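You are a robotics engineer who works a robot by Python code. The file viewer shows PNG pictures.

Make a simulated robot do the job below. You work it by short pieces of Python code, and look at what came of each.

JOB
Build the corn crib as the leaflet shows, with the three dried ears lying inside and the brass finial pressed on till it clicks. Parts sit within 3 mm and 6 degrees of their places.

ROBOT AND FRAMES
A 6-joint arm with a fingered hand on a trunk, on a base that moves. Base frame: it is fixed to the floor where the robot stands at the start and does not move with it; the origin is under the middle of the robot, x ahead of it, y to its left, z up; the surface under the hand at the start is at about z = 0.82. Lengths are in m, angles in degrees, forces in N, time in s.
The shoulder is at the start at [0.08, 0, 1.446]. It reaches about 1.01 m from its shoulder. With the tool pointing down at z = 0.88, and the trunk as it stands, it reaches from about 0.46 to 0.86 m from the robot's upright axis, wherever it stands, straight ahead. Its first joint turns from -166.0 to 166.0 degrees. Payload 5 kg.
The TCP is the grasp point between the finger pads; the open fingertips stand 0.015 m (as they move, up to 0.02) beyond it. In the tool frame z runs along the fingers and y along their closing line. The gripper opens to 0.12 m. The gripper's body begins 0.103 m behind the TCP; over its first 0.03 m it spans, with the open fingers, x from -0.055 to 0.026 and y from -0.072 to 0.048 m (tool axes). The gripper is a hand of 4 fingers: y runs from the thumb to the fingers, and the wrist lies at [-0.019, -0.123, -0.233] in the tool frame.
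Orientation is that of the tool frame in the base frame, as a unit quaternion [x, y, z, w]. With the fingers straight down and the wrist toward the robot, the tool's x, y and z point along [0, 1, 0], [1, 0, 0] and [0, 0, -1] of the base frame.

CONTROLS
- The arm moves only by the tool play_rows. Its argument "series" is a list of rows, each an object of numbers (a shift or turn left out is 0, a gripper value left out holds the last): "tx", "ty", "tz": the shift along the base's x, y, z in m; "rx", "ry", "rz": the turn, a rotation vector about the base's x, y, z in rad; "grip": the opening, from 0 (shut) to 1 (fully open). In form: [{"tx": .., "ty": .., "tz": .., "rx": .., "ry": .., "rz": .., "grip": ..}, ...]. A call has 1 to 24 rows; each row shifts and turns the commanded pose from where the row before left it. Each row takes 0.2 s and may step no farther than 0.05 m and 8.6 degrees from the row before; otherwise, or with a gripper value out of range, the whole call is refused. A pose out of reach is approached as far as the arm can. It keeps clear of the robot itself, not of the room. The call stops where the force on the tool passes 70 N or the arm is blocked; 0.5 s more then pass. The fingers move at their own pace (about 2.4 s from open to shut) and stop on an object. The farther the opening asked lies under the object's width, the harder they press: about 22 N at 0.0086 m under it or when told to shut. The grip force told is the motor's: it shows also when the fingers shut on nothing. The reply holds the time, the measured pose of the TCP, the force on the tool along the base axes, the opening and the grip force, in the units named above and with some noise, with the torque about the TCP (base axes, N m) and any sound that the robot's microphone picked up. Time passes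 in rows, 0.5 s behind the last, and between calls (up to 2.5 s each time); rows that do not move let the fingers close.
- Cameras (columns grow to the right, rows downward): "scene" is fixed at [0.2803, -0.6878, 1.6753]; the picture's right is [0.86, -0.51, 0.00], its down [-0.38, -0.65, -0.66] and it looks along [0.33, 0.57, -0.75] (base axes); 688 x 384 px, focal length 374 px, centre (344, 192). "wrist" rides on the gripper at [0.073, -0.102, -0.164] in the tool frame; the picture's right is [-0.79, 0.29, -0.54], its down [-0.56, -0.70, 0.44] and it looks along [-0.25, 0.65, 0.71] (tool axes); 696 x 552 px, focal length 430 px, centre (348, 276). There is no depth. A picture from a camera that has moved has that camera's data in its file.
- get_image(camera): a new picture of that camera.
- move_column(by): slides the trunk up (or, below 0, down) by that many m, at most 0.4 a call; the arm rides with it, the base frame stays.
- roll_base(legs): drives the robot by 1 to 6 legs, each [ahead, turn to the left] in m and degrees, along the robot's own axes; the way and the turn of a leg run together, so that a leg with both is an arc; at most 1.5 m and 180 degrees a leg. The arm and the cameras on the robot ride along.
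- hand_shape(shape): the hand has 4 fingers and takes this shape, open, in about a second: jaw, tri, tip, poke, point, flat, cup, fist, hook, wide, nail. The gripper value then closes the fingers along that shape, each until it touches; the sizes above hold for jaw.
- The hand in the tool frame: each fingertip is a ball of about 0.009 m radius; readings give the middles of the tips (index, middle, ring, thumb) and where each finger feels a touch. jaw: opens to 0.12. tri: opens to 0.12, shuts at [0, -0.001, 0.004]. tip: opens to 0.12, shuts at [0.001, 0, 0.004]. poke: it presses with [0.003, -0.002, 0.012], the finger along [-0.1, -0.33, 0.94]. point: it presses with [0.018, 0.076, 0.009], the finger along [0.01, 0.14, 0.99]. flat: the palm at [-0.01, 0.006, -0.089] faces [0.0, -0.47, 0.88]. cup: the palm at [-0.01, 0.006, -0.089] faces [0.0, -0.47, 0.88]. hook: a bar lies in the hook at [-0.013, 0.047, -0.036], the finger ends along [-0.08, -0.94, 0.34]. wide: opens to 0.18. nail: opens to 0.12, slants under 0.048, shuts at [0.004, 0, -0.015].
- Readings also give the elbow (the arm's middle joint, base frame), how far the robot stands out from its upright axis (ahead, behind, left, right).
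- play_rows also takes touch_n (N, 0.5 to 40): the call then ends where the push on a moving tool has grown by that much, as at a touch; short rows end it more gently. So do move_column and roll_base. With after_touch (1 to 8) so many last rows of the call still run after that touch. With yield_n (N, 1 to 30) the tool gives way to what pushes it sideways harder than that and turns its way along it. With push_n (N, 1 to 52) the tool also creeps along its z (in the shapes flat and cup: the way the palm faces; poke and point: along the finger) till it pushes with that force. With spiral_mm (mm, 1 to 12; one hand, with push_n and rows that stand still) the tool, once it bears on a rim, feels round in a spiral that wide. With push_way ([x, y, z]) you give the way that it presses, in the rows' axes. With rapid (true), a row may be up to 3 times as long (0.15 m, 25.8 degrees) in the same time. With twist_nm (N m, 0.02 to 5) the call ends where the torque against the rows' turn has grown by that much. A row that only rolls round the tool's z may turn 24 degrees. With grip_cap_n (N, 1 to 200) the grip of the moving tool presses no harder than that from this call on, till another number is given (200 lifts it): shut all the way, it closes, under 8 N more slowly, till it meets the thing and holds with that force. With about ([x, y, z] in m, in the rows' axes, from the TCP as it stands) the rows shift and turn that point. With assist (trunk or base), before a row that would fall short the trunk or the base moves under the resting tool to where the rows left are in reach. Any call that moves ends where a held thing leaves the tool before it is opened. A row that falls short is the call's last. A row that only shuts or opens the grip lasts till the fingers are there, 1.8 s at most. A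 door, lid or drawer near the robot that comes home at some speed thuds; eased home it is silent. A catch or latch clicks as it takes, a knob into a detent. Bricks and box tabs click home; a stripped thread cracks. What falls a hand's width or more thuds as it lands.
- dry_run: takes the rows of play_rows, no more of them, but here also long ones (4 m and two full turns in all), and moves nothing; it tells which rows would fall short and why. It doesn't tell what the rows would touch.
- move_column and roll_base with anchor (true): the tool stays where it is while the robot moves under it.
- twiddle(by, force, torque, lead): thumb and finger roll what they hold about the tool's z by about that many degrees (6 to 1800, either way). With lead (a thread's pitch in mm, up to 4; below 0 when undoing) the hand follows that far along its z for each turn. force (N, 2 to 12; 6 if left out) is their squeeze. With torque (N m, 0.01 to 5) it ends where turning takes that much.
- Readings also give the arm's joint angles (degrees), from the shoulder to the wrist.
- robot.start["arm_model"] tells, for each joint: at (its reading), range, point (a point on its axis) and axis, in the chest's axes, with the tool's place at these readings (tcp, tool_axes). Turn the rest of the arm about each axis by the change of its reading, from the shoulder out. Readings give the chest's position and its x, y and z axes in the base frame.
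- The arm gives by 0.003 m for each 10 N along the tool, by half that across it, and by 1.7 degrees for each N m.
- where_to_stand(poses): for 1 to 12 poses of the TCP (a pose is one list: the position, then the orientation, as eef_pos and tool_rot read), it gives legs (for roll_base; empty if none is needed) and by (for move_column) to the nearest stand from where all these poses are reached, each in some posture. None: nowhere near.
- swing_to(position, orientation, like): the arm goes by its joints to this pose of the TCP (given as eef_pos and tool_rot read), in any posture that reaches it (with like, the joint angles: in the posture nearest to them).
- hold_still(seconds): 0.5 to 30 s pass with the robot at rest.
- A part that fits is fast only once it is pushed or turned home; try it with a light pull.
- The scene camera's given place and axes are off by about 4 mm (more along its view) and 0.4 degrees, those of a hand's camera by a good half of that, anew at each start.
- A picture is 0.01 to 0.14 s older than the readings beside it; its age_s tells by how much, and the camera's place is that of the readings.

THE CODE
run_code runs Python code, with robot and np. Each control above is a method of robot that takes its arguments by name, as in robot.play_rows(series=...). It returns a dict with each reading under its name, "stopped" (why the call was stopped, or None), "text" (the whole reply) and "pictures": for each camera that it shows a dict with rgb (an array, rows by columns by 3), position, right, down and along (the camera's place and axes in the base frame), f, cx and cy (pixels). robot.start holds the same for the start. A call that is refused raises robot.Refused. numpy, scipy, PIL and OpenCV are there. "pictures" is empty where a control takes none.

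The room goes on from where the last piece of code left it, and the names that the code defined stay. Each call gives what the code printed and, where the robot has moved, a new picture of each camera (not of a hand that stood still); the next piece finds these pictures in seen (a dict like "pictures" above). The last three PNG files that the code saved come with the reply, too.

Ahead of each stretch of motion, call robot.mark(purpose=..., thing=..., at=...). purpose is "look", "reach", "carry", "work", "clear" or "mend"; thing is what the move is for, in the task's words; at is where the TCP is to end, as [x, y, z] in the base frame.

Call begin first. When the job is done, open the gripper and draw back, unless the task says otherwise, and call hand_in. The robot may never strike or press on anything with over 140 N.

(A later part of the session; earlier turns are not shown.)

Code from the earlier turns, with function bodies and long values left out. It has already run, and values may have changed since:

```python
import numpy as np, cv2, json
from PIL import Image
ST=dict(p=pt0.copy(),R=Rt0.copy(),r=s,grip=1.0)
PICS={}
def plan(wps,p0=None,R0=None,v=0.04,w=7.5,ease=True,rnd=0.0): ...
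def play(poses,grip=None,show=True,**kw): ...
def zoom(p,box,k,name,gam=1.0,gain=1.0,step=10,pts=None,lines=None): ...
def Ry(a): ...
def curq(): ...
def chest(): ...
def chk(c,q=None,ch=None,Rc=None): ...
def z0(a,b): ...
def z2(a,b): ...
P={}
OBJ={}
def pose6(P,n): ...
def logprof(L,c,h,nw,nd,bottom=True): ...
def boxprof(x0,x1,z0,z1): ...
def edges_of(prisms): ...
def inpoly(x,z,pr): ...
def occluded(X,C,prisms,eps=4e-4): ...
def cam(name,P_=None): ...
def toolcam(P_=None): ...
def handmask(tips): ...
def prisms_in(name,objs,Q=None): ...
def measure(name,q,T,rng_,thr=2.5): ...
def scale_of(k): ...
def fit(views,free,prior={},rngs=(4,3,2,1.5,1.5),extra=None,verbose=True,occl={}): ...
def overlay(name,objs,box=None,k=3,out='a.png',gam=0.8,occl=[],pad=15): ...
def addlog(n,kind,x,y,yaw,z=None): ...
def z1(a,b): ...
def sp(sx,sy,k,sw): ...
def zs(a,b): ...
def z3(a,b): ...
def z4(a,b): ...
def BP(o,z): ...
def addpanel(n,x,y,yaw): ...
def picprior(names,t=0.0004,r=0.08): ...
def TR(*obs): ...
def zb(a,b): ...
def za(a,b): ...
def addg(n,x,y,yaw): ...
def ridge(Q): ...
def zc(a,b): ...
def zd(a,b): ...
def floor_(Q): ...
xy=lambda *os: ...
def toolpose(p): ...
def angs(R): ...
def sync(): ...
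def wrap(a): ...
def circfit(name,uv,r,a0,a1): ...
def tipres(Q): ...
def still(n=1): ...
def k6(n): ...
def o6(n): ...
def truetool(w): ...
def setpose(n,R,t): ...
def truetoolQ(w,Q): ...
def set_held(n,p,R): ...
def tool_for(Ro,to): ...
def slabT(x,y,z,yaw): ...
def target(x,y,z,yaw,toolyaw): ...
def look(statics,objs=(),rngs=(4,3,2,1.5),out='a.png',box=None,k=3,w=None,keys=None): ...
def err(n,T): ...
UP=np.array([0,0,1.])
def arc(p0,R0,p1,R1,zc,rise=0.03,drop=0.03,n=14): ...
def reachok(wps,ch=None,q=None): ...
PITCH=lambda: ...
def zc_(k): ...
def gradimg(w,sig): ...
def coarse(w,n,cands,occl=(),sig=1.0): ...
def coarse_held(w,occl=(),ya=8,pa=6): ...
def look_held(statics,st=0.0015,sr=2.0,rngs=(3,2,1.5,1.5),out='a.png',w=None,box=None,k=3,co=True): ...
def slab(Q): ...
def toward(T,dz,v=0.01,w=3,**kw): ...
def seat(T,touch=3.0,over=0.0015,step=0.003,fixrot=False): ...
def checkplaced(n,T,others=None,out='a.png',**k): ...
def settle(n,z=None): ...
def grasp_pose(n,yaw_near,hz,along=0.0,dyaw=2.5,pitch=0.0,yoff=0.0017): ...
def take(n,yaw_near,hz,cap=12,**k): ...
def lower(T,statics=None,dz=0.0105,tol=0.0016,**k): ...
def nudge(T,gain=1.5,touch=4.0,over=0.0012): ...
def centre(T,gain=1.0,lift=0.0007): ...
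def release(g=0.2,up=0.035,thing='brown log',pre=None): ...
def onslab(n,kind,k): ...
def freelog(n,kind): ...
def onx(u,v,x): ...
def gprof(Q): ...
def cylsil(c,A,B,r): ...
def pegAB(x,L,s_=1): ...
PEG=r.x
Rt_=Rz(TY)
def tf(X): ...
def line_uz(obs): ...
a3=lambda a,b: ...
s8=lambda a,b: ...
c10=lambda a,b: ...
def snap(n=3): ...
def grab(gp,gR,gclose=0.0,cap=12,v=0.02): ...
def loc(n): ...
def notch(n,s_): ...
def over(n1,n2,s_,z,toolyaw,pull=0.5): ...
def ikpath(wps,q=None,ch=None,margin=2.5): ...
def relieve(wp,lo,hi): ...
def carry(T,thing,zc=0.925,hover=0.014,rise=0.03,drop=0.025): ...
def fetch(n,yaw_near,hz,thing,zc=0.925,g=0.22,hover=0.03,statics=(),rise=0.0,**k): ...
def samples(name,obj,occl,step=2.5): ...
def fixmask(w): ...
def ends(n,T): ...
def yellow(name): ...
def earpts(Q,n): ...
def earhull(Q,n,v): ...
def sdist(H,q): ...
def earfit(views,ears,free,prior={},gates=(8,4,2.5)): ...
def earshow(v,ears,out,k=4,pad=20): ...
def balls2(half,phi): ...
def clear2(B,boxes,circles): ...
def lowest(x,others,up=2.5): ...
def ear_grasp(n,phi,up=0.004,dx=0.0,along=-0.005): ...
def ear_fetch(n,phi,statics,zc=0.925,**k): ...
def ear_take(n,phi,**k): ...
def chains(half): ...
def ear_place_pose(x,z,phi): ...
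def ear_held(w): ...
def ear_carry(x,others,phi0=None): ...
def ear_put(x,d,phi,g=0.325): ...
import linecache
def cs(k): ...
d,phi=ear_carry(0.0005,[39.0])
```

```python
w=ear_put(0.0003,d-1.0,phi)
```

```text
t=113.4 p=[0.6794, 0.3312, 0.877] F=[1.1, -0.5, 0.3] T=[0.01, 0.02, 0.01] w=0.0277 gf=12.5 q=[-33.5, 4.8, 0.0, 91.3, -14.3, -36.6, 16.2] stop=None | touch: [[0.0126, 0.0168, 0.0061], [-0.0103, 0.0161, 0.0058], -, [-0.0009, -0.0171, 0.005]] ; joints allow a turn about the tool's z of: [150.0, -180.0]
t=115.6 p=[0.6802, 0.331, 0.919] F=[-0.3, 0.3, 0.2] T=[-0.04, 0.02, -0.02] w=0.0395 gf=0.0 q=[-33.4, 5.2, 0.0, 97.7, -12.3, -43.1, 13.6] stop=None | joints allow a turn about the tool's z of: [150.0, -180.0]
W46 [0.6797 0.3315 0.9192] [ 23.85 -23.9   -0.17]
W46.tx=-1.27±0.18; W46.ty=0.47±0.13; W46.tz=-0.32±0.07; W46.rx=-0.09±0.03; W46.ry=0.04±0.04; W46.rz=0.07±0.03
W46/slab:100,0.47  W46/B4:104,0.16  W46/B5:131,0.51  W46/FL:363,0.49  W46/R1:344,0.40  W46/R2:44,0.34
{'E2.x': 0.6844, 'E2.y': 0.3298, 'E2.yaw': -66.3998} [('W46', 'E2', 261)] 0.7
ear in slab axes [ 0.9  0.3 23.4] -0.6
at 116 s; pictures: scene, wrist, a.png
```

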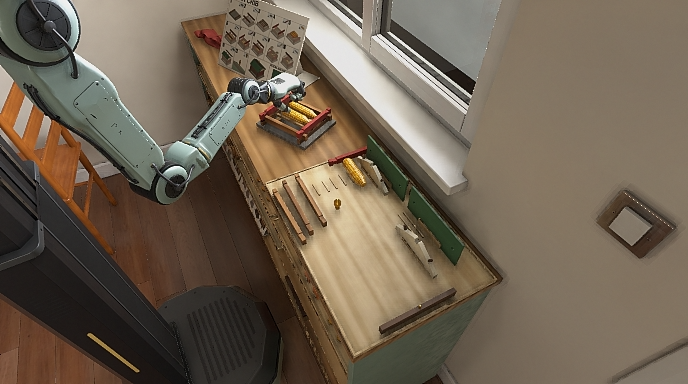

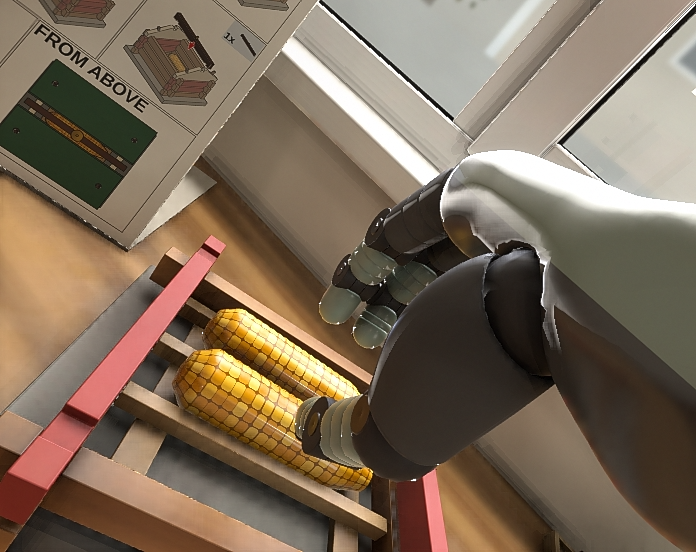

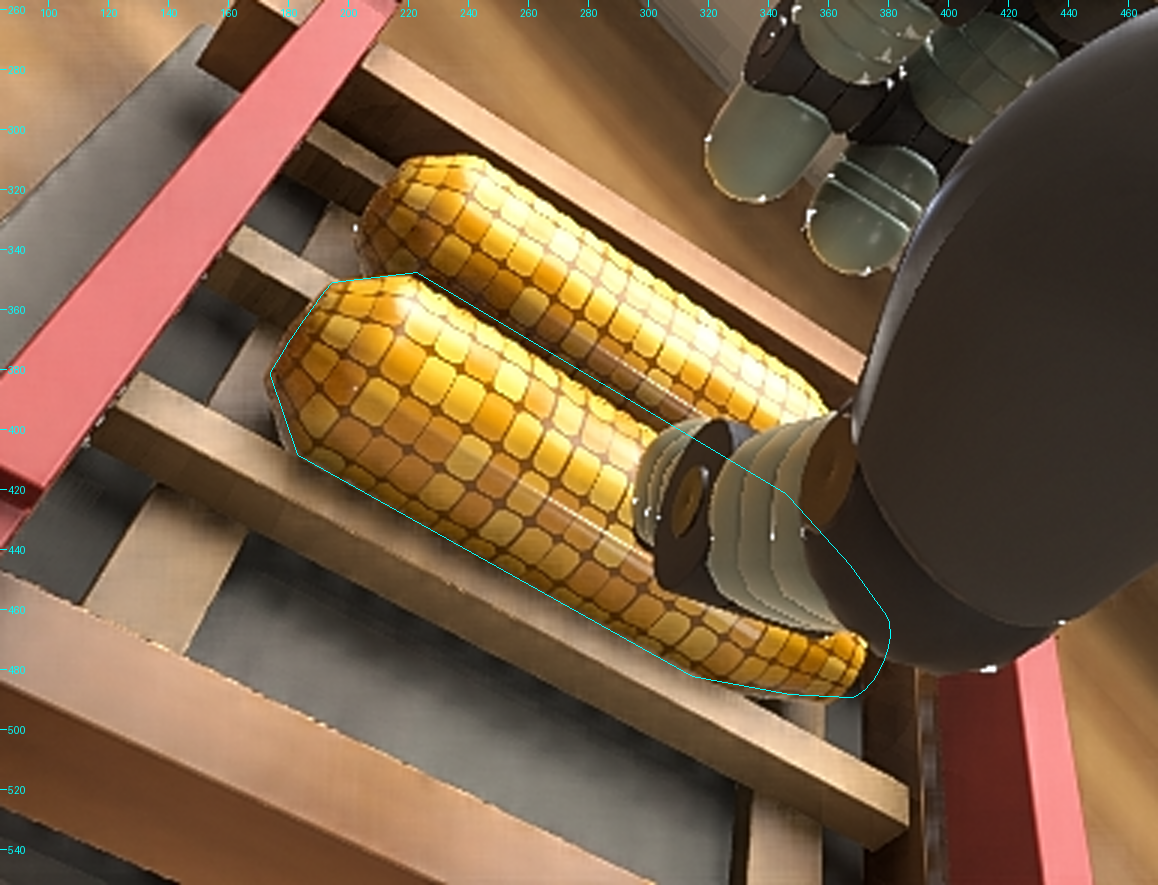

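```python
import re
def grep(pat,ctx=0,maxn=40):
    n=0
    for k,e in linecache.cache.items():
        if k.startswith('code') and len(e)>2:
            L=e[2]
            for i,l in enumerate(L):
                if re.search(pat,l):
                    print(k,i,''.join(L[i:i+1+ctx]).rstrip());n+=1
                    if n>=maxn: return
def showdef(name):
    last=None
    for k,e in linecache.cache.items():
        if k.startswith('code') and len(e)>2:
            L=e[2]
            for i,l in enumerate(L):
                if l.startswith('def '+name+'('):
                    j=i+1
                    while j<len(L) and (L[j].startswith(' ') or not L[j].strip()): j+=1
                    last=(k,''.join(L[i:j]))
    print('#',name,*(last if last else ['none']))
print({k:type(v) for k,v in OBJ.items()})
print(OBJ['G1'])
grep(r'^OBJ|OBJ\[.*\]=',0)
for n in ['pose6','pegAB','tf','fit']: showdef(n)
```

```text
{'slab': <class 'function'>, 'B1': <class 'function'>, 'B2': <class 'function'>, 'B3': <class 'function'>, 'B4': <class 'function'>, 'B5': <class 'function'>, 'R1': <class 'function'>, 'R2': <class 'function'>, 'R3': <class 'function'>, 'R4': <class 'function'>, 'B6': <class 'function'>, 'P1': <class 'function'>, 'P2': <class 'function'>, 'G2': <class 'function'>, 'G1': <class 'function'>, 'RG': <class 'function'>, 'FL': <class 'function'>, 'B4t': <class 'function'>, 'B5t': <class 'function'>, 'h13': <class 'function'>}
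<function addg.<locals>.f at 0x7faa5c5af920>
code14 4 OBJ={}    # name -> function(P) -> list of prisms (profile Nx2 in x,z ; y0,y1 ; R ; t)
code14 135     OBJ[n]=f
code14 141 OBJ['slab']=slab
code15 13     OBJ[n]=f
code18 10     OBJ[n]=f
code18 15 OBJ['RG']=ridge
code18 28 OBJ['FL']=floor_
code26 7 OBJ['slab']=slab
code35 7     OBJ[n]=f
# pose6 code14 def pose6(P,n):
    R=Rot.from_euler('ZYX',[P[n+'.yaw'],P.get(n+'.pitch',0),P.get(n+'.roll',0)],degrees=True).as_matrix()
    return R,np.array([P[n+'.x'],P[n+'.y'],P.get(n+'.z',P['tray'])])

# pegAB code45 def pegAB(x,L,s_=1):
    a=np.radians(P['g.ang']);A=np.array([s_*x,0,P['gE']+(P['gL']/2-x)*np.tan(a)]);return A,A+L*np.array([s_*np.sin(a),0,np.cos(a)])

# tf code46 def tf(X): return np.asarray(X)@Rt_          # tray-aligned coordinates (u toward wall, v left)

# fit code14 def fit(views,free,prior={},rngs=(4,3,2,1.5,1.5),extra=None,verbose=True,occl={}):
    """views: {pic:[objs]}; prior: {key:(mean,sigma)}"""
    for k in free: P.setdefault(k,0.0)
    scl=np.array([scale_of(k) for k in free]);x00=np.array([P[k] for k in free])/scl
    for rg in rngs:
        D=[]
        for v,objs in views.items():
            oc=prisms_in(v,list(objs)+list(occl.get(v,[])))
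            for o in objs:
                idx,ts,q,T=samples(v,o,oc)
                if len(idx)==0: continue
                m,N,ok,w=measure(v,q,T,rg if PICS[v]['cx']==348 else min(rg,2.5))
                if ok.any(): D.append((v,o,idx[ok],ts[ok],m[ok],N[ok],w[ok]))
        def parts(x):
            Q=dict(P);Q.update(zip(free,x*scl));Es={o:edges_of(OBJ[o](Q)) for o in {d[1] for d in D}};Cs={v:cam(v,Q) for v in views};out=[]
            for v,o,idx,ts,m,N,w in D:
                E=Es[o];X=E[idx,0]+(E[idx,1]-E[idx,0])*ts[:,None];out.append(((proj(Cs[v],X)-m)*N).sum(1))
            return Q,out
        x=np.array([P[k] for k in free])/scl
        for it in range(4):
            Q,out=parts(x);r0=np.concatenate(out);w=np.concatenate([d[6] for d in D])
            sw=np.sqrt(w/(1+(r0/max(0.4,rg*0.25))**2))/0.8
            def f(x):
                Q,out=parts(x);e=[(Q[k]-a)/b for k,(a,b) in prior.items() if k in Q]
                return np.r_[np.concatenate(out)*sw,e,(x-x00)/30,extra(Q) if extra else []]
            F=f(x)
            if it%2==0 or True: J=np.stack([(f(x+np.eye(len(x))[i]*0.01)-F)/0.01 for i in range(len(x))],1)
            H=J.T@J;dx=-np.linalg.solve(H+1e-6*np.eye(len(x)),J.T@F);x=x+dx
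            if abs(dx).max()<0.03: break
        P.update(zip(free,(x*scl).tolist()))
    sg=np.sqrt(np.diag(np.linalg.inv(H)));Q,out=parts(x)
    if verbose:
        print('; '.join(f"{k}={P[k]*(1000 if s_==0.001 else 1):.{3 if s_==0.01 else 2}f}±{g:.2f}" for k,s_,g in zip(free,scl,sg)))
        print('  '.join(f"{d[0]}/{d[1]}:{len(o)},{np.median(abs(o)):.2f}" for d,o in zip(D,out)))
at 116 s; pictures: none, as the robot has not moved
```

```python
for n in ['addg','ridge','addp','addlog','prisms_in','edges_of']: showdef(n)
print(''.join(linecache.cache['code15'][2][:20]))
print(PEG)
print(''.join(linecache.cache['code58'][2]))
for n in ['G1','P1','R3','RG']:
    for pr in OBJ[n](P): print(n,np.round(np.array(pr[0])*1000,1).tolist(),pr[1],pr[2],pr[4])
```

```text
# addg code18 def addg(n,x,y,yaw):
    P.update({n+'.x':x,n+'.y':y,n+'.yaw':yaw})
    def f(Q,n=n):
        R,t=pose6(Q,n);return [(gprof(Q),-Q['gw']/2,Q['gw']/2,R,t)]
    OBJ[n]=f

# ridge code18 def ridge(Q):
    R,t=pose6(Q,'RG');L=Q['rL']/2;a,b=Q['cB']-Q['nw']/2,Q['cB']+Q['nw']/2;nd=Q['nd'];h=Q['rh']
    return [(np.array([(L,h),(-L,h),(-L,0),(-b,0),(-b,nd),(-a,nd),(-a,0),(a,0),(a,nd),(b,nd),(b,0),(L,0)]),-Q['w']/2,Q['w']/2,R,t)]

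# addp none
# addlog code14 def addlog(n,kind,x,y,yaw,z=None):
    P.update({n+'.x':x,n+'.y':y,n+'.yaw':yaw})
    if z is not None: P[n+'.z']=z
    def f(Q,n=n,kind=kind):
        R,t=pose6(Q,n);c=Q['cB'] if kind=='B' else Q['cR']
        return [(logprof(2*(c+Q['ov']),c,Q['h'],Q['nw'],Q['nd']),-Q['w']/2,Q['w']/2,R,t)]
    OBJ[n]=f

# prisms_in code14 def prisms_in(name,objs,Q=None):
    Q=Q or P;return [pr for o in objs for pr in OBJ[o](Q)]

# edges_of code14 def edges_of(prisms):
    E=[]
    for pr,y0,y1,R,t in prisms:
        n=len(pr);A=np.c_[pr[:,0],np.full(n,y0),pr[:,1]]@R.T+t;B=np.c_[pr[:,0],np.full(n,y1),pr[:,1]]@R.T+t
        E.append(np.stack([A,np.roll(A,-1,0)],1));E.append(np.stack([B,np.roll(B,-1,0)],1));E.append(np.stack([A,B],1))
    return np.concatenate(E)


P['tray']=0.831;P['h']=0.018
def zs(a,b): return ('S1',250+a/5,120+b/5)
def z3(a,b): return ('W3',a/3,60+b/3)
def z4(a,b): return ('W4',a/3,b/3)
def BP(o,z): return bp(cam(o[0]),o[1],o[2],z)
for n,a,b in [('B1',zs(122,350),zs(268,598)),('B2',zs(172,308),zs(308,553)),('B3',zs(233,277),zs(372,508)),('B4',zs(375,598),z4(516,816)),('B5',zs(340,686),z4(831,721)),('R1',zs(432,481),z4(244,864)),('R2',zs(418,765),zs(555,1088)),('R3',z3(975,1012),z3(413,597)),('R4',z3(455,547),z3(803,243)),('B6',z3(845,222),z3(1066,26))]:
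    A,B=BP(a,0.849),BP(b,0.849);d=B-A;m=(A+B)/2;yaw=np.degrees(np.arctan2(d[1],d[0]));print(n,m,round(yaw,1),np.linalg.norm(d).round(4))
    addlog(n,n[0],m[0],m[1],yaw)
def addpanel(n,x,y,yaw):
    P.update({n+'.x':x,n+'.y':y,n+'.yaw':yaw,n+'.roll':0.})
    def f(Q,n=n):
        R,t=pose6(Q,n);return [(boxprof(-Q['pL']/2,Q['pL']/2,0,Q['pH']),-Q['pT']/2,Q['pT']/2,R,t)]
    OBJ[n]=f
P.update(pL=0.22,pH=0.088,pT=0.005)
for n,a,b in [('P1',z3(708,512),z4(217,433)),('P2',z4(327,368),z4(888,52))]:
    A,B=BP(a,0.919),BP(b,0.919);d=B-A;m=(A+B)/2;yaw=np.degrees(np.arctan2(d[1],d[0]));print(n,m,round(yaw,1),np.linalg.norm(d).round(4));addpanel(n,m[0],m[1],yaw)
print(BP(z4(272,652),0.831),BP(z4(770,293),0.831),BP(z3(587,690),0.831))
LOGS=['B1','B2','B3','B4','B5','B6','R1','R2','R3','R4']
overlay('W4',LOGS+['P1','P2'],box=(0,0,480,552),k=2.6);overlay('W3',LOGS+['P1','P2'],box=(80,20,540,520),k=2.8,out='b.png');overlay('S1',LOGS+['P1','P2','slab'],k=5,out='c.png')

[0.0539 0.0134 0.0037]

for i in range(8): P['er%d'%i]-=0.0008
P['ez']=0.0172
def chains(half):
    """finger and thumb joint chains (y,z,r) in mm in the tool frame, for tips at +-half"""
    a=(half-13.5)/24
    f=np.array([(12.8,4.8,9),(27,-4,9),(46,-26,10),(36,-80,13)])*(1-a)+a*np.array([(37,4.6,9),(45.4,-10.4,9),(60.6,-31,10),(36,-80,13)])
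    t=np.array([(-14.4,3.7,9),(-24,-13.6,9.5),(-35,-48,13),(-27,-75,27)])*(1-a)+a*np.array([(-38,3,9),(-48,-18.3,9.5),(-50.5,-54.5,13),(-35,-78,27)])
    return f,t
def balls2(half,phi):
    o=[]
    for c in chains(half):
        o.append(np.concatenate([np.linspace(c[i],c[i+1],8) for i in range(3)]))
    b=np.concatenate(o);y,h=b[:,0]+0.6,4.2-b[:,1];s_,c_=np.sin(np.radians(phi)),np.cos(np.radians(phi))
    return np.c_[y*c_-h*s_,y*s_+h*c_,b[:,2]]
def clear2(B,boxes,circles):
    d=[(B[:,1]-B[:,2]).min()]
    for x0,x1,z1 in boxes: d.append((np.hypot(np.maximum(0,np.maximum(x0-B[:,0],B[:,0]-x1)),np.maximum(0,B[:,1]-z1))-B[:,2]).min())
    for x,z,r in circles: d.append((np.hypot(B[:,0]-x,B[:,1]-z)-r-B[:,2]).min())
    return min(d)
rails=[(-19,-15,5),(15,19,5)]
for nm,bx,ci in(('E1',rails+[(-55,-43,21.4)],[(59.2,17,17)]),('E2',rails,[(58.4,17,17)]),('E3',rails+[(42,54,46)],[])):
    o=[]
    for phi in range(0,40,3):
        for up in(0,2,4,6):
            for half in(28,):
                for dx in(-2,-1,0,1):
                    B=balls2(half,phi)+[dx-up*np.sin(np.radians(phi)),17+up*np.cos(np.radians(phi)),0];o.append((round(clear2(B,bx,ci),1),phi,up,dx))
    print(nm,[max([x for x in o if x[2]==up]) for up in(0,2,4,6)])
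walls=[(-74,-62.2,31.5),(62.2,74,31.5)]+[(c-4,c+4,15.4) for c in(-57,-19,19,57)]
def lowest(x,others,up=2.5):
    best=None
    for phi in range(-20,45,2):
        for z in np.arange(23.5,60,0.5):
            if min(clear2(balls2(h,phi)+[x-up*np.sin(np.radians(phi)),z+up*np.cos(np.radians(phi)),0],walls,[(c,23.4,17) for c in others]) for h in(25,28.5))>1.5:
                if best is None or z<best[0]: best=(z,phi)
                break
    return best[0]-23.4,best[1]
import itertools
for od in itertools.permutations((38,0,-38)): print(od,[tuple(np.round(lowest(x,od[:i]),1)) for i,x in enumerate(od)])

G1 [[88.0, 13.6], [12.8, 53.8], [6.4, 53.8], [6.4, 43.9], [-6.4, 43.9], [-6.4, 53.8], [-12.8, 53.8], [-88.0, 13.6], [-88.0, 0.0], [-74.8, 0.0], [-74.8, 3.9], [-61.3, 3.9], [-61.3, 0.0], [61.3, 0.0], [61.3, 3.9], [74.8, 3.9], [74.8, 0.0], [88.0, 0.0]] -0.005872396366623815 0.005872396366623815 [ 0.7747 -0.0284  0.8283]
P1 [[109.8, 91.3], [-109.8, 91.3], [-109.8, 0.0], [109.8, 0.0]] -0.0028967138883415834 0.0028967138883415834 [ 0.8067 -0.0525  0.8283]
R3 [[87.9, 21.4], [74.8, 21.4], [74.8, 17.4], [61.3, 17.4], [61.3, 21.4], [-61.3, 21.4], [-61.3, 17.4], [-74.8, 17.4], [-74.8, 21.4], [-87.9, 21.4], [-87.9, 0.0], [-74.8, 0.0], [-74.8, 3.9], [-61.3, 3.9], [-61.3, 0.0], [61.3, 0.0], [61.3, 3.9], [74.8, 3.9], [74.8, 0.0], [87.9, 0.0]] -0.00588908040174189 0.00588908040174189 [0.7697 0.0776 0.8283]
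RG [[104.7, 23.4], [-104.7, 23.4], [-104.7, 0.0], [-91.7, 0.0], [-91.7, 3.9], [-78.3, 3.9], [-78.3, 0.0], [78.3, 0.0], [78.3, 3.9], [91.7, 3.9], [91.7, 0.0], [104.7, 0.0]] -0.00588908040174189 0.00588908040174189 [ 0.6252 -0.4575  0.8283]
at 116 s; pictures: none, as the robot has not moved
```

```python
def handballs(half,shape='tri',n=6):
    f,t=chains(half);o=[]
    def ch(c,xs):
        c=np.c_[xs,c];return np.concatenate([np.linspace(c[i],c[i+1],n+2*(i==2)) for i in range(len(c)-1)])
    xs={'tri':[(12,12,12,11),(-12,-12,-12,-12)],'jaw':[(8,9,10,11),(-14,-13,-13,-12),(-36,-35,-35,-34)],'tip':[(2,5,8,11)]}[shape]
    for x in xs: o.append(ch(f,x))
    if shape!='jaw':
        cur=np.array([(-8,-66,9),(2,-48,9.3),(22,-30,10),(36,-80,13)])
        o.append(ch(cur,(-34,-34,-34,-34)))
        if shape=='tip': o.append(ch(cur,(-12,-12,-12,-12)))
    o.append(ch(t,(0,1,3,0)))
    for x in(-38,-15,8): o.append(np.linspace((x,28,-92,21),(x,-45,-128,22),6))
    o.append(np.linspace((-19,-60,-140,36),(-19,-123,-233,42),5));o.append([(73,-102,-164,28)])
    return np.concatenate(o)/1000
def sdpoly(pr,q):
    pr=np.asarray(pr);a=pr;b=np.roll(pr,-1,0);e=b-a;w_=q[:,None]-a[None]
    t=np.clip((w_*e).sum(2)/(e*e).sum(1),0,1);d=np.linalg.norm(w_-t[...,None]*e,axis=2).min(1)
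    c=((a[:,1]>q[:,None,1])!=(b[:,1]>q[:,None,1]))&(q[:,None,0]<e[:,0]*(q[:,None,1]-a[:,1])/np.where(e[:,1]==0,1e-9,e[:,1])+a[:,0])
    return np.where(c.sum(1)%2==1,-d,d)
def sdprism(p,X):
    pr,y0,y1,R,t=p[:5];L=(X-t)@R;a=sdpoly(pr,L[:,[0,2]]);b=np.maximum(y0-L[:,1],L[:,1]-y1)
    return np.minimum(np.maximum(a,b),0)+np.hypot(np.maximum(a,0),np.maximum(b,0))
def sdcap(A,B,r,X):
    e=B-A;t=np.clip((X-A)@e/(e@e),0,1);return np.linalg.norm(X-A-t[:,None]*e,axis=1)-r
def tbox(u0,u1,v0,v1,z0,z1): return (boxprof(u0,u1,z0,z1),v0,v1,Rt_,np.zeros(3))
T0=P['tray']
FIX={'floor':[tbox(0.466,0.875,-0.445,0.132,0.8,T0)],'table':[tbox(0.463,0.909,-0.46,1.1,0.78,0.824)],
 'rim':[tbox(0.466,0.875,0.126,0.132,0.8,0.8330),tbox(0.869,0.875,-0.445,0.132,0.8,0.8330),tbox(0.466,0.472,-0.445,0.132,0.8,0.8330),tbox(0.466,0.875,-0.445,-0.439,0.8,0.8330)],
 'sill':[tbox(0.849,1.0,-0.233,1.2,0.952,0.978)],'wall':[tbox(0.909,1.0,-1,1.2,0.5,2)],
 'hold1':[tbox(0.801,0.815,-0.058,0.037,0.8,T0+0.020)],'hold2':[tbox(0.801,0.815,-0.30,-0.205,0.8,T0+0.020)]}
def sdobj(n,X):
    if n in FIX: return np.min([sdprism(p,X) for p in FIX[n]],0)
    R,t=pose6(P,n)
    if n[0]=='E': t=np.r_[t[:2],P.get(n+'.z',T0+P['ez'])];return sdcap(t-R[:,0]*0.044,t+R[:,0]*0.04,0.0168,X)
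    d=np.min([sdprism(p,X) for p in OBJ[n](P)],0)
    if n[0]=='G':
        for s_ in(1,-1):
            A,B=pegAB(PEG[0],PEG[1]-0.002,s_);d=np.minimum(d,sdcap(t+R@A,t+R@B,PEG[2],X))
    if n=='RG': d=np.minimum(d,sdcap(t+R@[0,0,0.02],t+R@[0,0,P['rh']+0.011],0.003,X))
    return d
def clr(p,R,half,objs,shape='tri',each=False):
    B=handballs(half,shape);X=B[:,:3]@R.T+p;o={n:round(1000*float((sdobj(n,X)-B[:,3]).min()),1) for n in objs}
    return o if each else min(o.values())
print(Rt_)
for al in(-0.01,-0.02,-0.028,-0.034):
    for phi in(15,18,21,24):
        gp,gR=ear_grasp('E3',phi,up=0.003,dx=-0.0015,along=al)
        print(al,phi,clr(gp,gR,28.5,['G1','P1','R3','floor'],each=True),clr(gp,gR,24,['G1']))
```

```text
[[ 0.9987  0.0518  0.    ]
 [-0.0518  0.9987 -0.    ]
 [-0.      0.      1.    ]]
-0.01 15 {'G1': -6.4, 'P1': 21.9, 'R3': 41.8, 'floor': 4.5} -4.6
-0.01 18 {'G1': -3.9, 'P1': 24.4, 'R3': 42.0, 'floor': 3.0} -2.6
-0.01 21 {'G1': -2.0, 'P1': 27.1, 'R3': 42.2, 'floor': 1.5} -0.3
-0.01 24 {'G1': 0.1, 'P1': 29.9, 'R3': 42.4, 'floor': 0.1} 2.1
-0.02 15 {'G1': -4.5, 'P1': 21.8, 'R3': 31.9, 'floor': 4.5} -2.3
-0.02 18 {'G1': -2.2, 'P1': 24.3, 'R3': 32.1, 'floor': 3.0} -0.6
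-0.02 21 {'G1': -0.3, 'P1': 27.0, 'R3': 32.3, 'floor': 1.5} 1.4
-0.02 24 {'G1': 1.5, 'P1': 29.8, 'R3': 32.6, 'floor': 0.1} 3.4
-0.028 15 {'G1': -2.7, 'P1': 21.7, 'R3': 23.9, 'floor': 4.5} -0.9
-0.028 18 {'G1': -0.9, 'P1': 24.3, 'R3': 24.2, 'floor': 3.0} 1.2
-0.028 21 {'G1': 1.1, 'P1': 26.9, 'R3': 24.5, 'floor': 1.5} 2.8
-0.028 24 {'G1': 3.1, 'P1': 29.7, 'R3': 24.9, 'floor': 0.1} 4.5
-0.034 15 {'G1': -1.4, 'P1': 21.7, 'R3': 18.1, 'floor': 4.5} 0.5
-0.034 18 {'G1': 0.7, 'P1': 24.2, 'R3': 18.4, 'floor': 3.0} 2.1
-0.034 21 {'G1': 2.8, 'P1': 26.9, 'R3': 18.8, 'floor': 1.5} 3.9
-0.034 24 {'G1': 4.6, 'P1': 29.7, 'R3': 19.2, 'floor': 0.1} 5.7
at 116 s; pictures: none, as the robot has not moved
```

```python
KE=dict(up=0.0033,dx=-0.0015,along=-0.028)
w=ear_fetch('E3',22,['B3','G1','P1','R3'],**KE)
gp,gR=ear_grasp('E3',22,**KE)
for h in(0.02,0.01,0.005,0): print(h,clr(gp+UP*h,gR,28.7,['G1','P1','R3','floor','E3'],each=True))
```

```text
ik err 0.0 qmin [-33.  -1.  95. -13. -47.   6.] qmax [ -3.   5. 107.  -6. -35.  14.] end [ -3.  -1.  95.  -7. -35.   8.]
t=118.1 p=[0.7261, 0.0265, 0.8828] F=[0.5, -0.2, 0.1] T=[-0.04, 0.0, 0.02] w=0.0407 gf=0.1 q=[-2.0, -1.1, 0.0, 100.3, -4.9, -40.3, 5.8] stop=None | joints allow a turn about the tool's z of: [160.0, -170.0]
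W47 [0.726  0.027  0.8835] [ -1.99 -22.09   0.21]
W47.tx=-0.79±0.28; W47.ty=-0.64±0.26; W47.tz=-0.22±0.17; W47.rx=0.04±0.05; W47.ry=0.13±0.06; W47.rz=0.06±0.05
W47/G1:111,0.23  W47/P1:120,0.45  W47/R3:301,0.29
{'E3.x': 0.7281, 'E3.y': 0.0005, 'E3.yaw': -93.1194} [('W47', 'E3', 234), ('S1', 'E3', 71)] 0.56
[[0.0114, 0.0292, 0.0046], [-0.0108, 0.0298, 0.0052], [-0.0332, -0.0079, -0.066], [0.0009, -0.0299, 0.0029]]
0.02 {'G1': 12.1, 'P1': 28.0, 'R3': 34.7, 'floor': 21.3, 'E3': 6.7}
0.01 {'G1': 7.1, 'P1': 28.0, 'R3': 28.8, 'floor': 11.3, 'E3': 4.1}
0.005 {'G1': 4.5, 'P1': 28.0, 'R3': 26.6, 'floor': 6.3, 'E3': 4.0}
0 {'G1': 2.0, 'P1': 28.0, 'R3': 24.9, 'floor': 1.3, 'E3': 1.5}
at 118 s; pictures: scene, wrist, b.png, a.png
```

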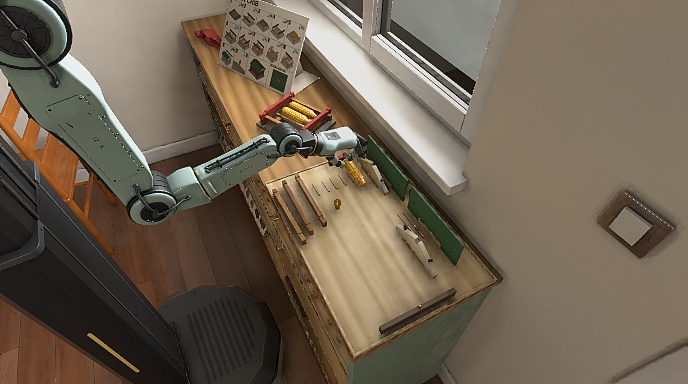

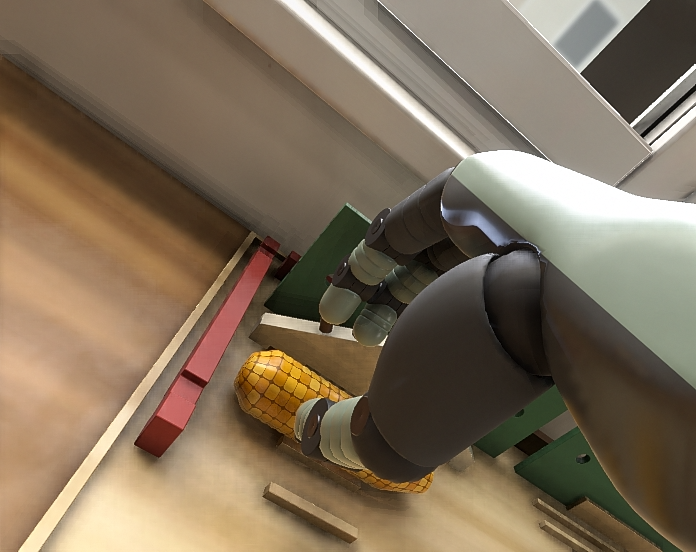

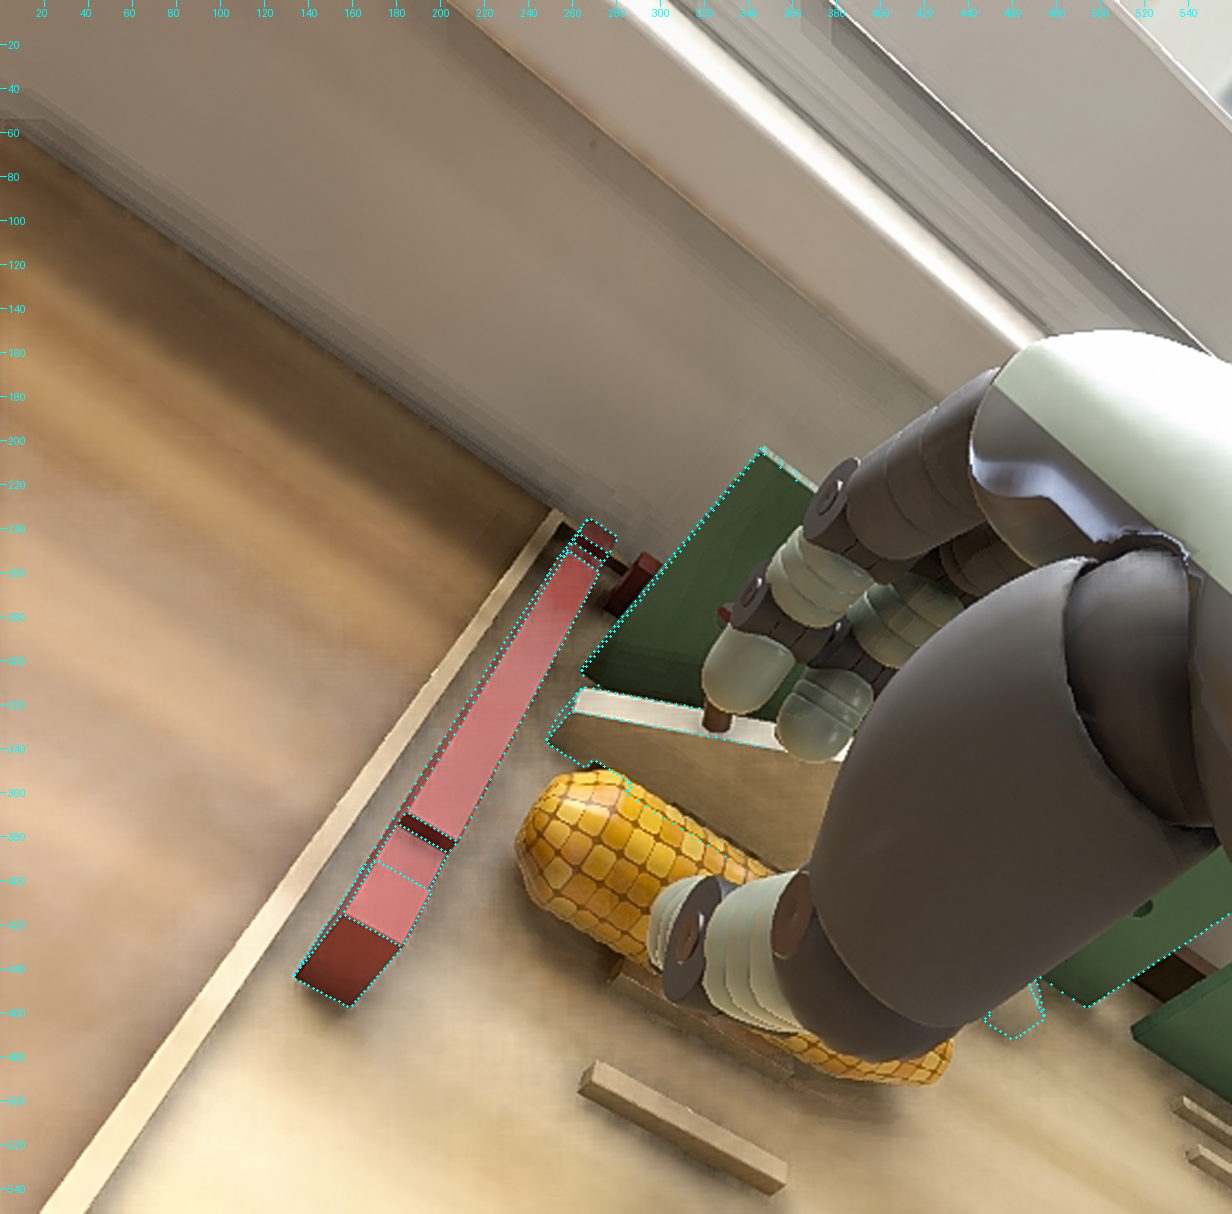

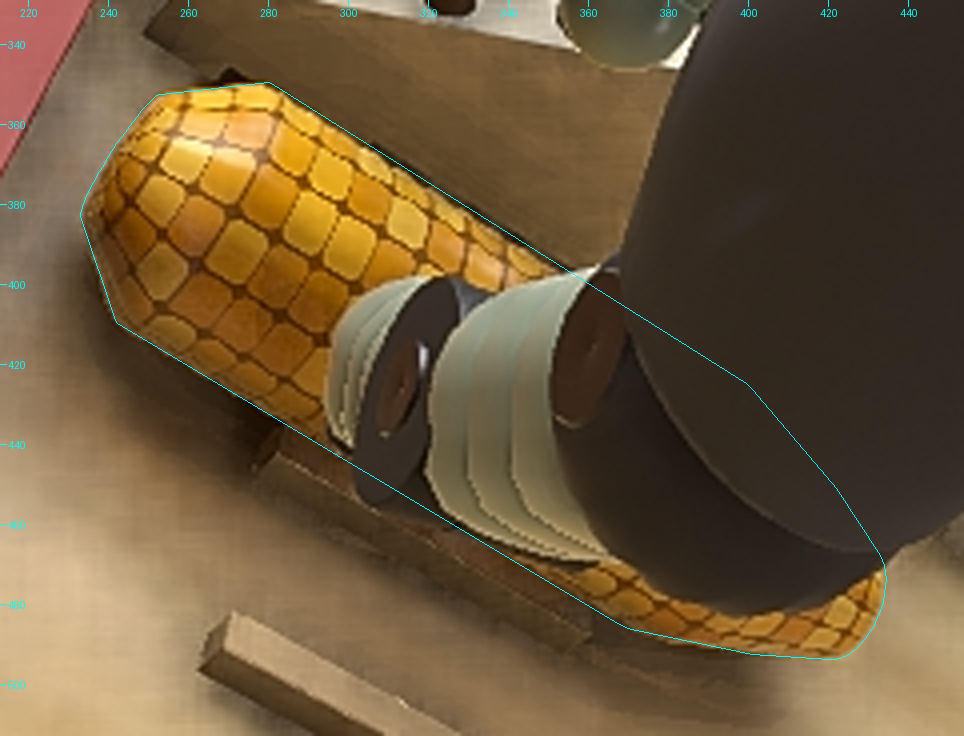

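```python
def ear_take(n,phi,**k):
    gp,gR=ear_grasp(n,phi,**k);ps=plan([(gp,gR)],v=0.005,ease=False)
    r=play(ps,touch_n=3)
    if r['stopped'] or np.linalg.norm(r['contact_force'])>4: print('contact on the way down');return
    r=play([ps[-1]],grip=0.0,grip_cap_n=12)
    w=snap();P[n+'.z']=P['tray']+P['ez'];look(['G1','P1','R3'],[],w=w,out='b.png',box=(0,100,560,552),k=2.2)
    earfit([w],[n],xy(n),gates=(6,3));set_held(n,ST['p'],ST['R']);earshow(w,[n],'a.png');return w
w=ear_take('E3',22,**KE)
```

```text
t=120.3 p=[0.7258, 0.0288, 0.8547] F=[-0.7, 0.8, 1.2] T=[0.05, 0.05, -0.01] w=0.0387 gf=0.1 q=[-2.3, -1.2, 0.0, 95.5, -6.0, -35.6, 7.1] stop=stopped in row 7: the force on the tool changed by as much as was asked; the commanded pose now lies on the row's line, as far along as the tool got | touch: [-, -, -, [0.0054, -0.0337, 0.0153]] ; joints allow a turn about the tool's z of: [160.0, -170.0] ; stopped in row 7: the force on the tool changed by as much as was asked; the commanded pose now lies on the row's line, as far along as the tool got
contact on the way down
at 120 s; pictures: scene, wrist
```

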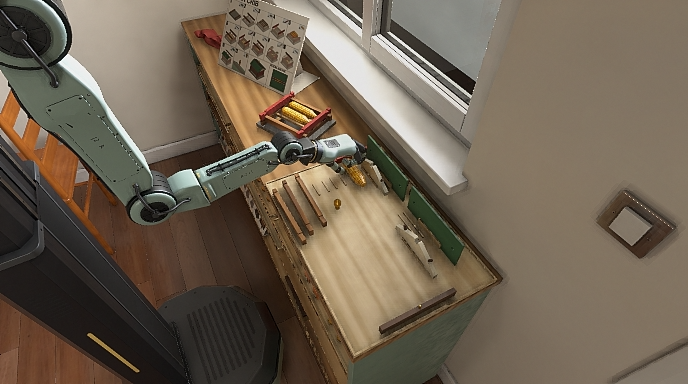

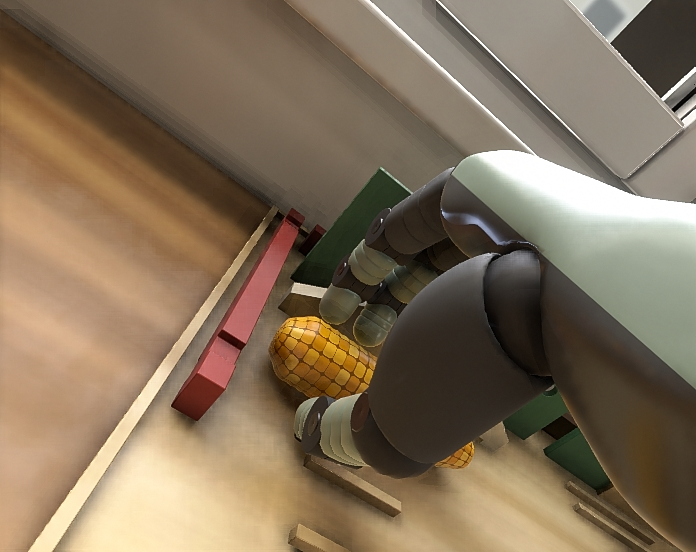

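```python
print(gp,ST['p'])
p0=ST['p'].copy();R0=gR
ps=[(p0+UP*0.0000,R0),(p0+R0[:,2]*0.0016,R0),(p0+R0[:,2]*0.0016,R0)]
r=play(ps,grip=[0.265,None,0.0],grip_cap_n=12)
n='E3';w=snap();P[n+'.z']=P['tray']+P['ez'];look(['G1','P1','R3'],[],w=w,out='b.png',box=(0,100,560,552),k=2.2)
earfit([w],[n],xy(n),gates=(6,3));set_held(n,ST['p'],ST['R']);earshow(w,[n],'a.png')
```

```text
[0.7258 0.0286 0.8526] [0.7258 0.0288 0.8547]
t=121.8 p=[0.7262, 0.0284, 0.8542] F=[-1.9, 0.4, 3.0] T=[-0.04, 0.04, 0.01] w=0.0286 gf=12.1 q=[-2.2, -1.1, 0.0, 95.3, -6.0, -35.4, 7.0] stop=None | touch: [[0.0105, 0.0172, 0.0056], [-0.0109, 0.0169, 0.0061], -, [0.0003, -0.0162, 0.0054]] ; joints allow a turn about the tool's z of: [160.0, -170.0]
W48 [0.7259 0.0292 0.8545] [ -1.89 -22.07   0.11]
W48.tx=-0.79±0.23; W48.ty=-0.17±0.20; W48.tz=-0.00±0.17; W48.rx=0.02±0.05; W48.ry=0.16±0.05; W48.rz=0.08±0.04
W48/G1:94,0.32  W48/P1:103,0.51  W48/R3:310,0.23
{'E3.x': 0.7291, 'E3.y': 0.0006, 'E3.yaw': -92.7335} [('W48', 'E3', 164)] 0.87
in hand [-28.8355   0.374    9.928 ] [-179.34    0.38  157.81]
at 122 s; pictures: scene, wrist, b.png, a.png
```

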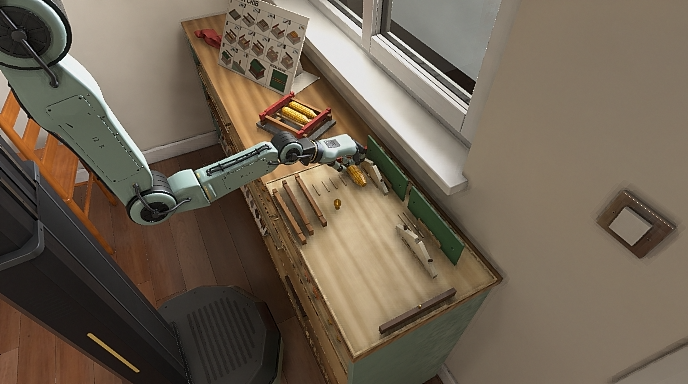

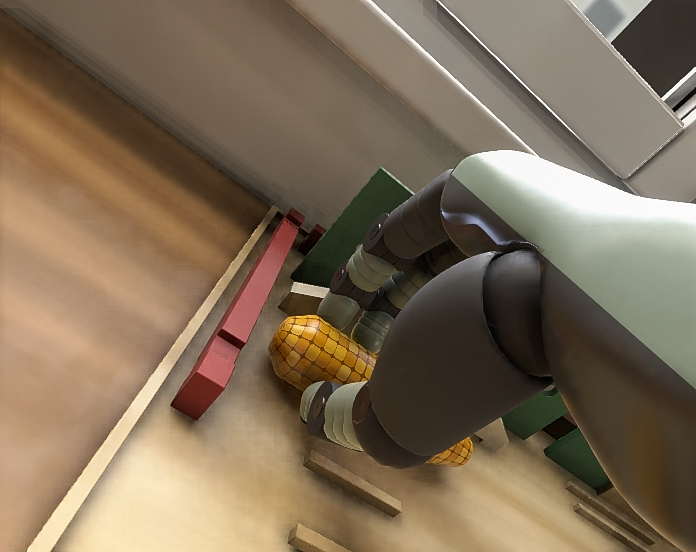

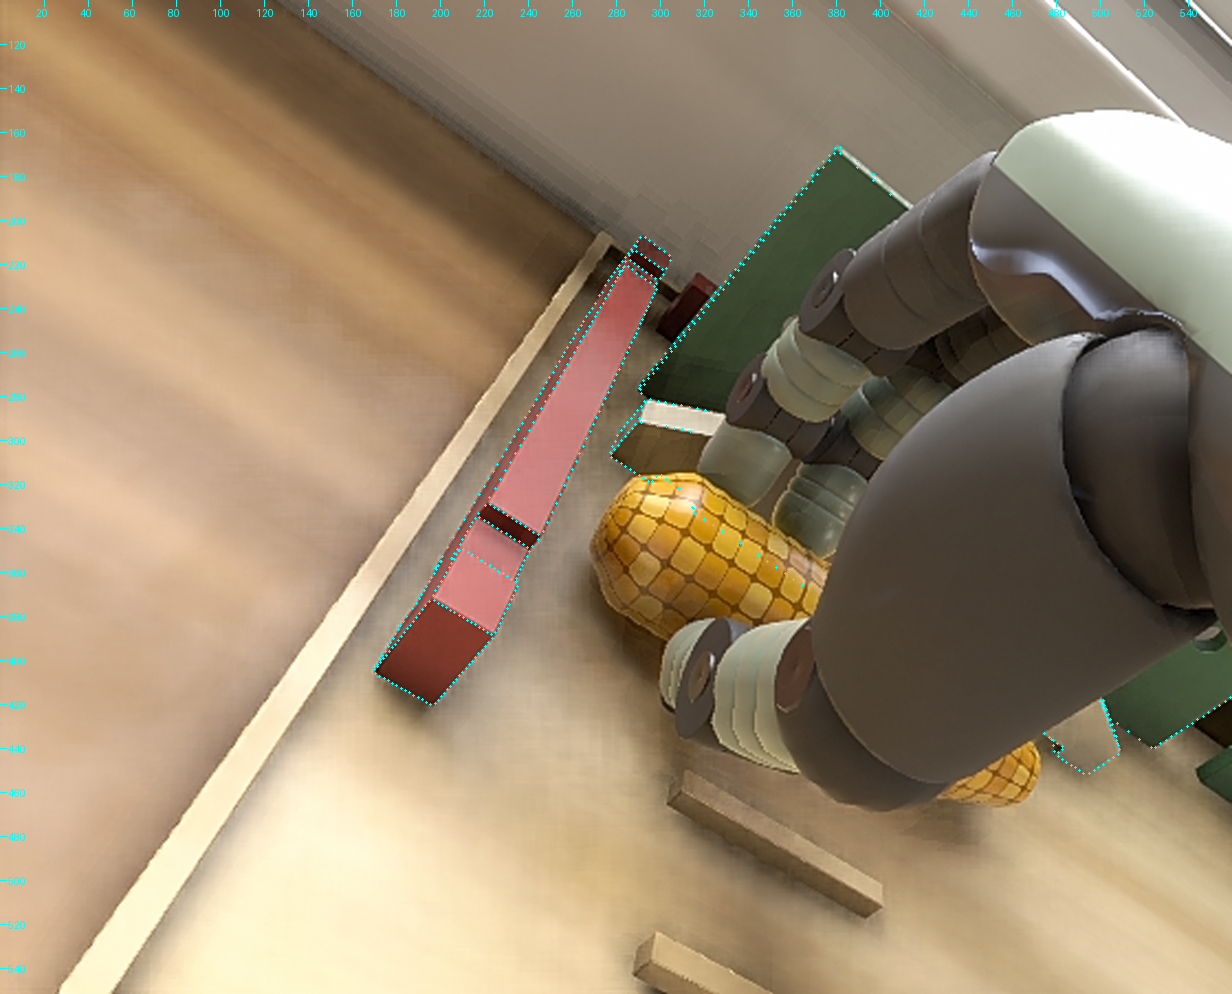

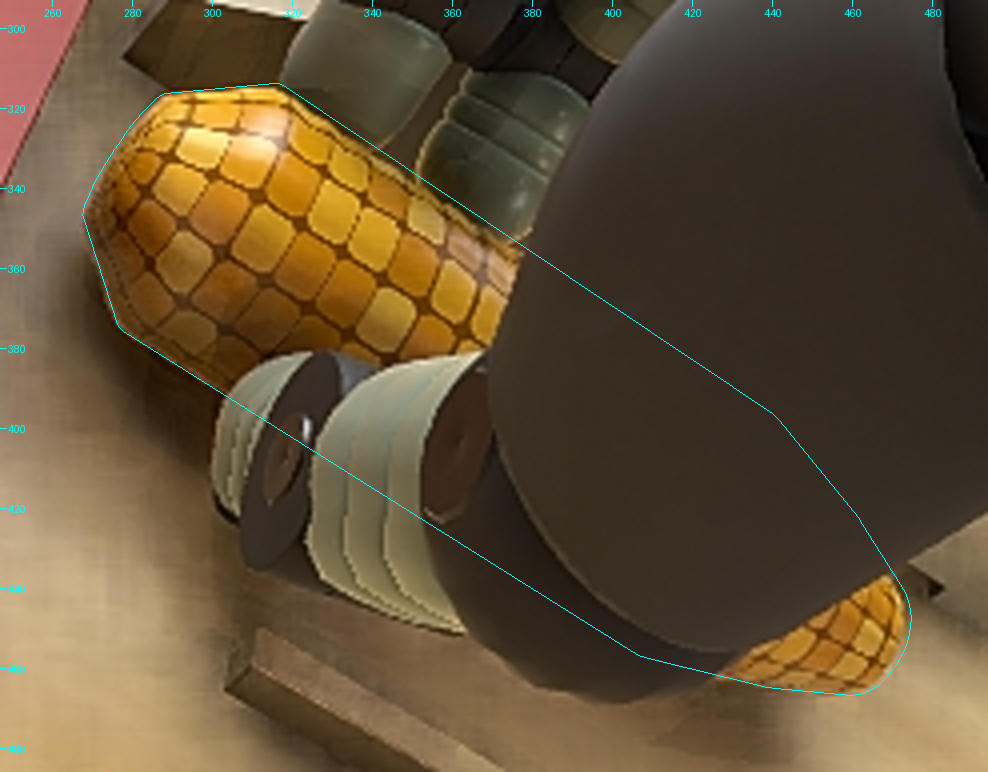

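```python
ims=[zoom(PICS[k],(180,250,480,500),2,None,step=20) for k in('W40','W41','W44','W45')]
I=Image.new('RGB',(1200,1000))
for i,m in enumerate(ims): I.paste(m,((i%2)*600,(i//2)*500))
I.save('a.png')
for k in('W40','W41','W44','W45','W48'): print(k,PICS['S'+k[1:]]['tips'])
print(lowest(-37.5,[39,0.8],5))
```

```text
W40 [[0.011, 0.0223, 0.0051], [-0.0111, 0.0216, 0.0044], [-0.0325, -0.0081, -0.0684], [-0.0005, -0.0236, 0.0038]]
W41 [[0.0109, 0.0214, 0.005], [-0.0113, 0.0204, 0.0033], [-0.0333, -0.0046, -0.0785], [0.0014, -0.0239, 0.0043]]
W44 [[0.0122, 0.0239, 0.0047], [-0.0117, 0.0242, 0.0049], [-0.0329, -0.008, -0.0712], [-0.0007, -0.0235, 0.0025]]
W45 [[0.0122, 0.024, 0.0046], [-0.0109, 0.0229, 0.0048], [-0.0349, -0.0049, -0.0783], [-0.0007, -0.0235, 0.0025]]
W48 [[0.0111, 0.024, 0.0055], [-0.0108, 0.0239, 0.0043], [-0.0329, -0.007, -0.0761], [0.001, -0.0224, 0.0025]]
(np.float64(17.1), 8)
at 122 s; pictures: a.png
```

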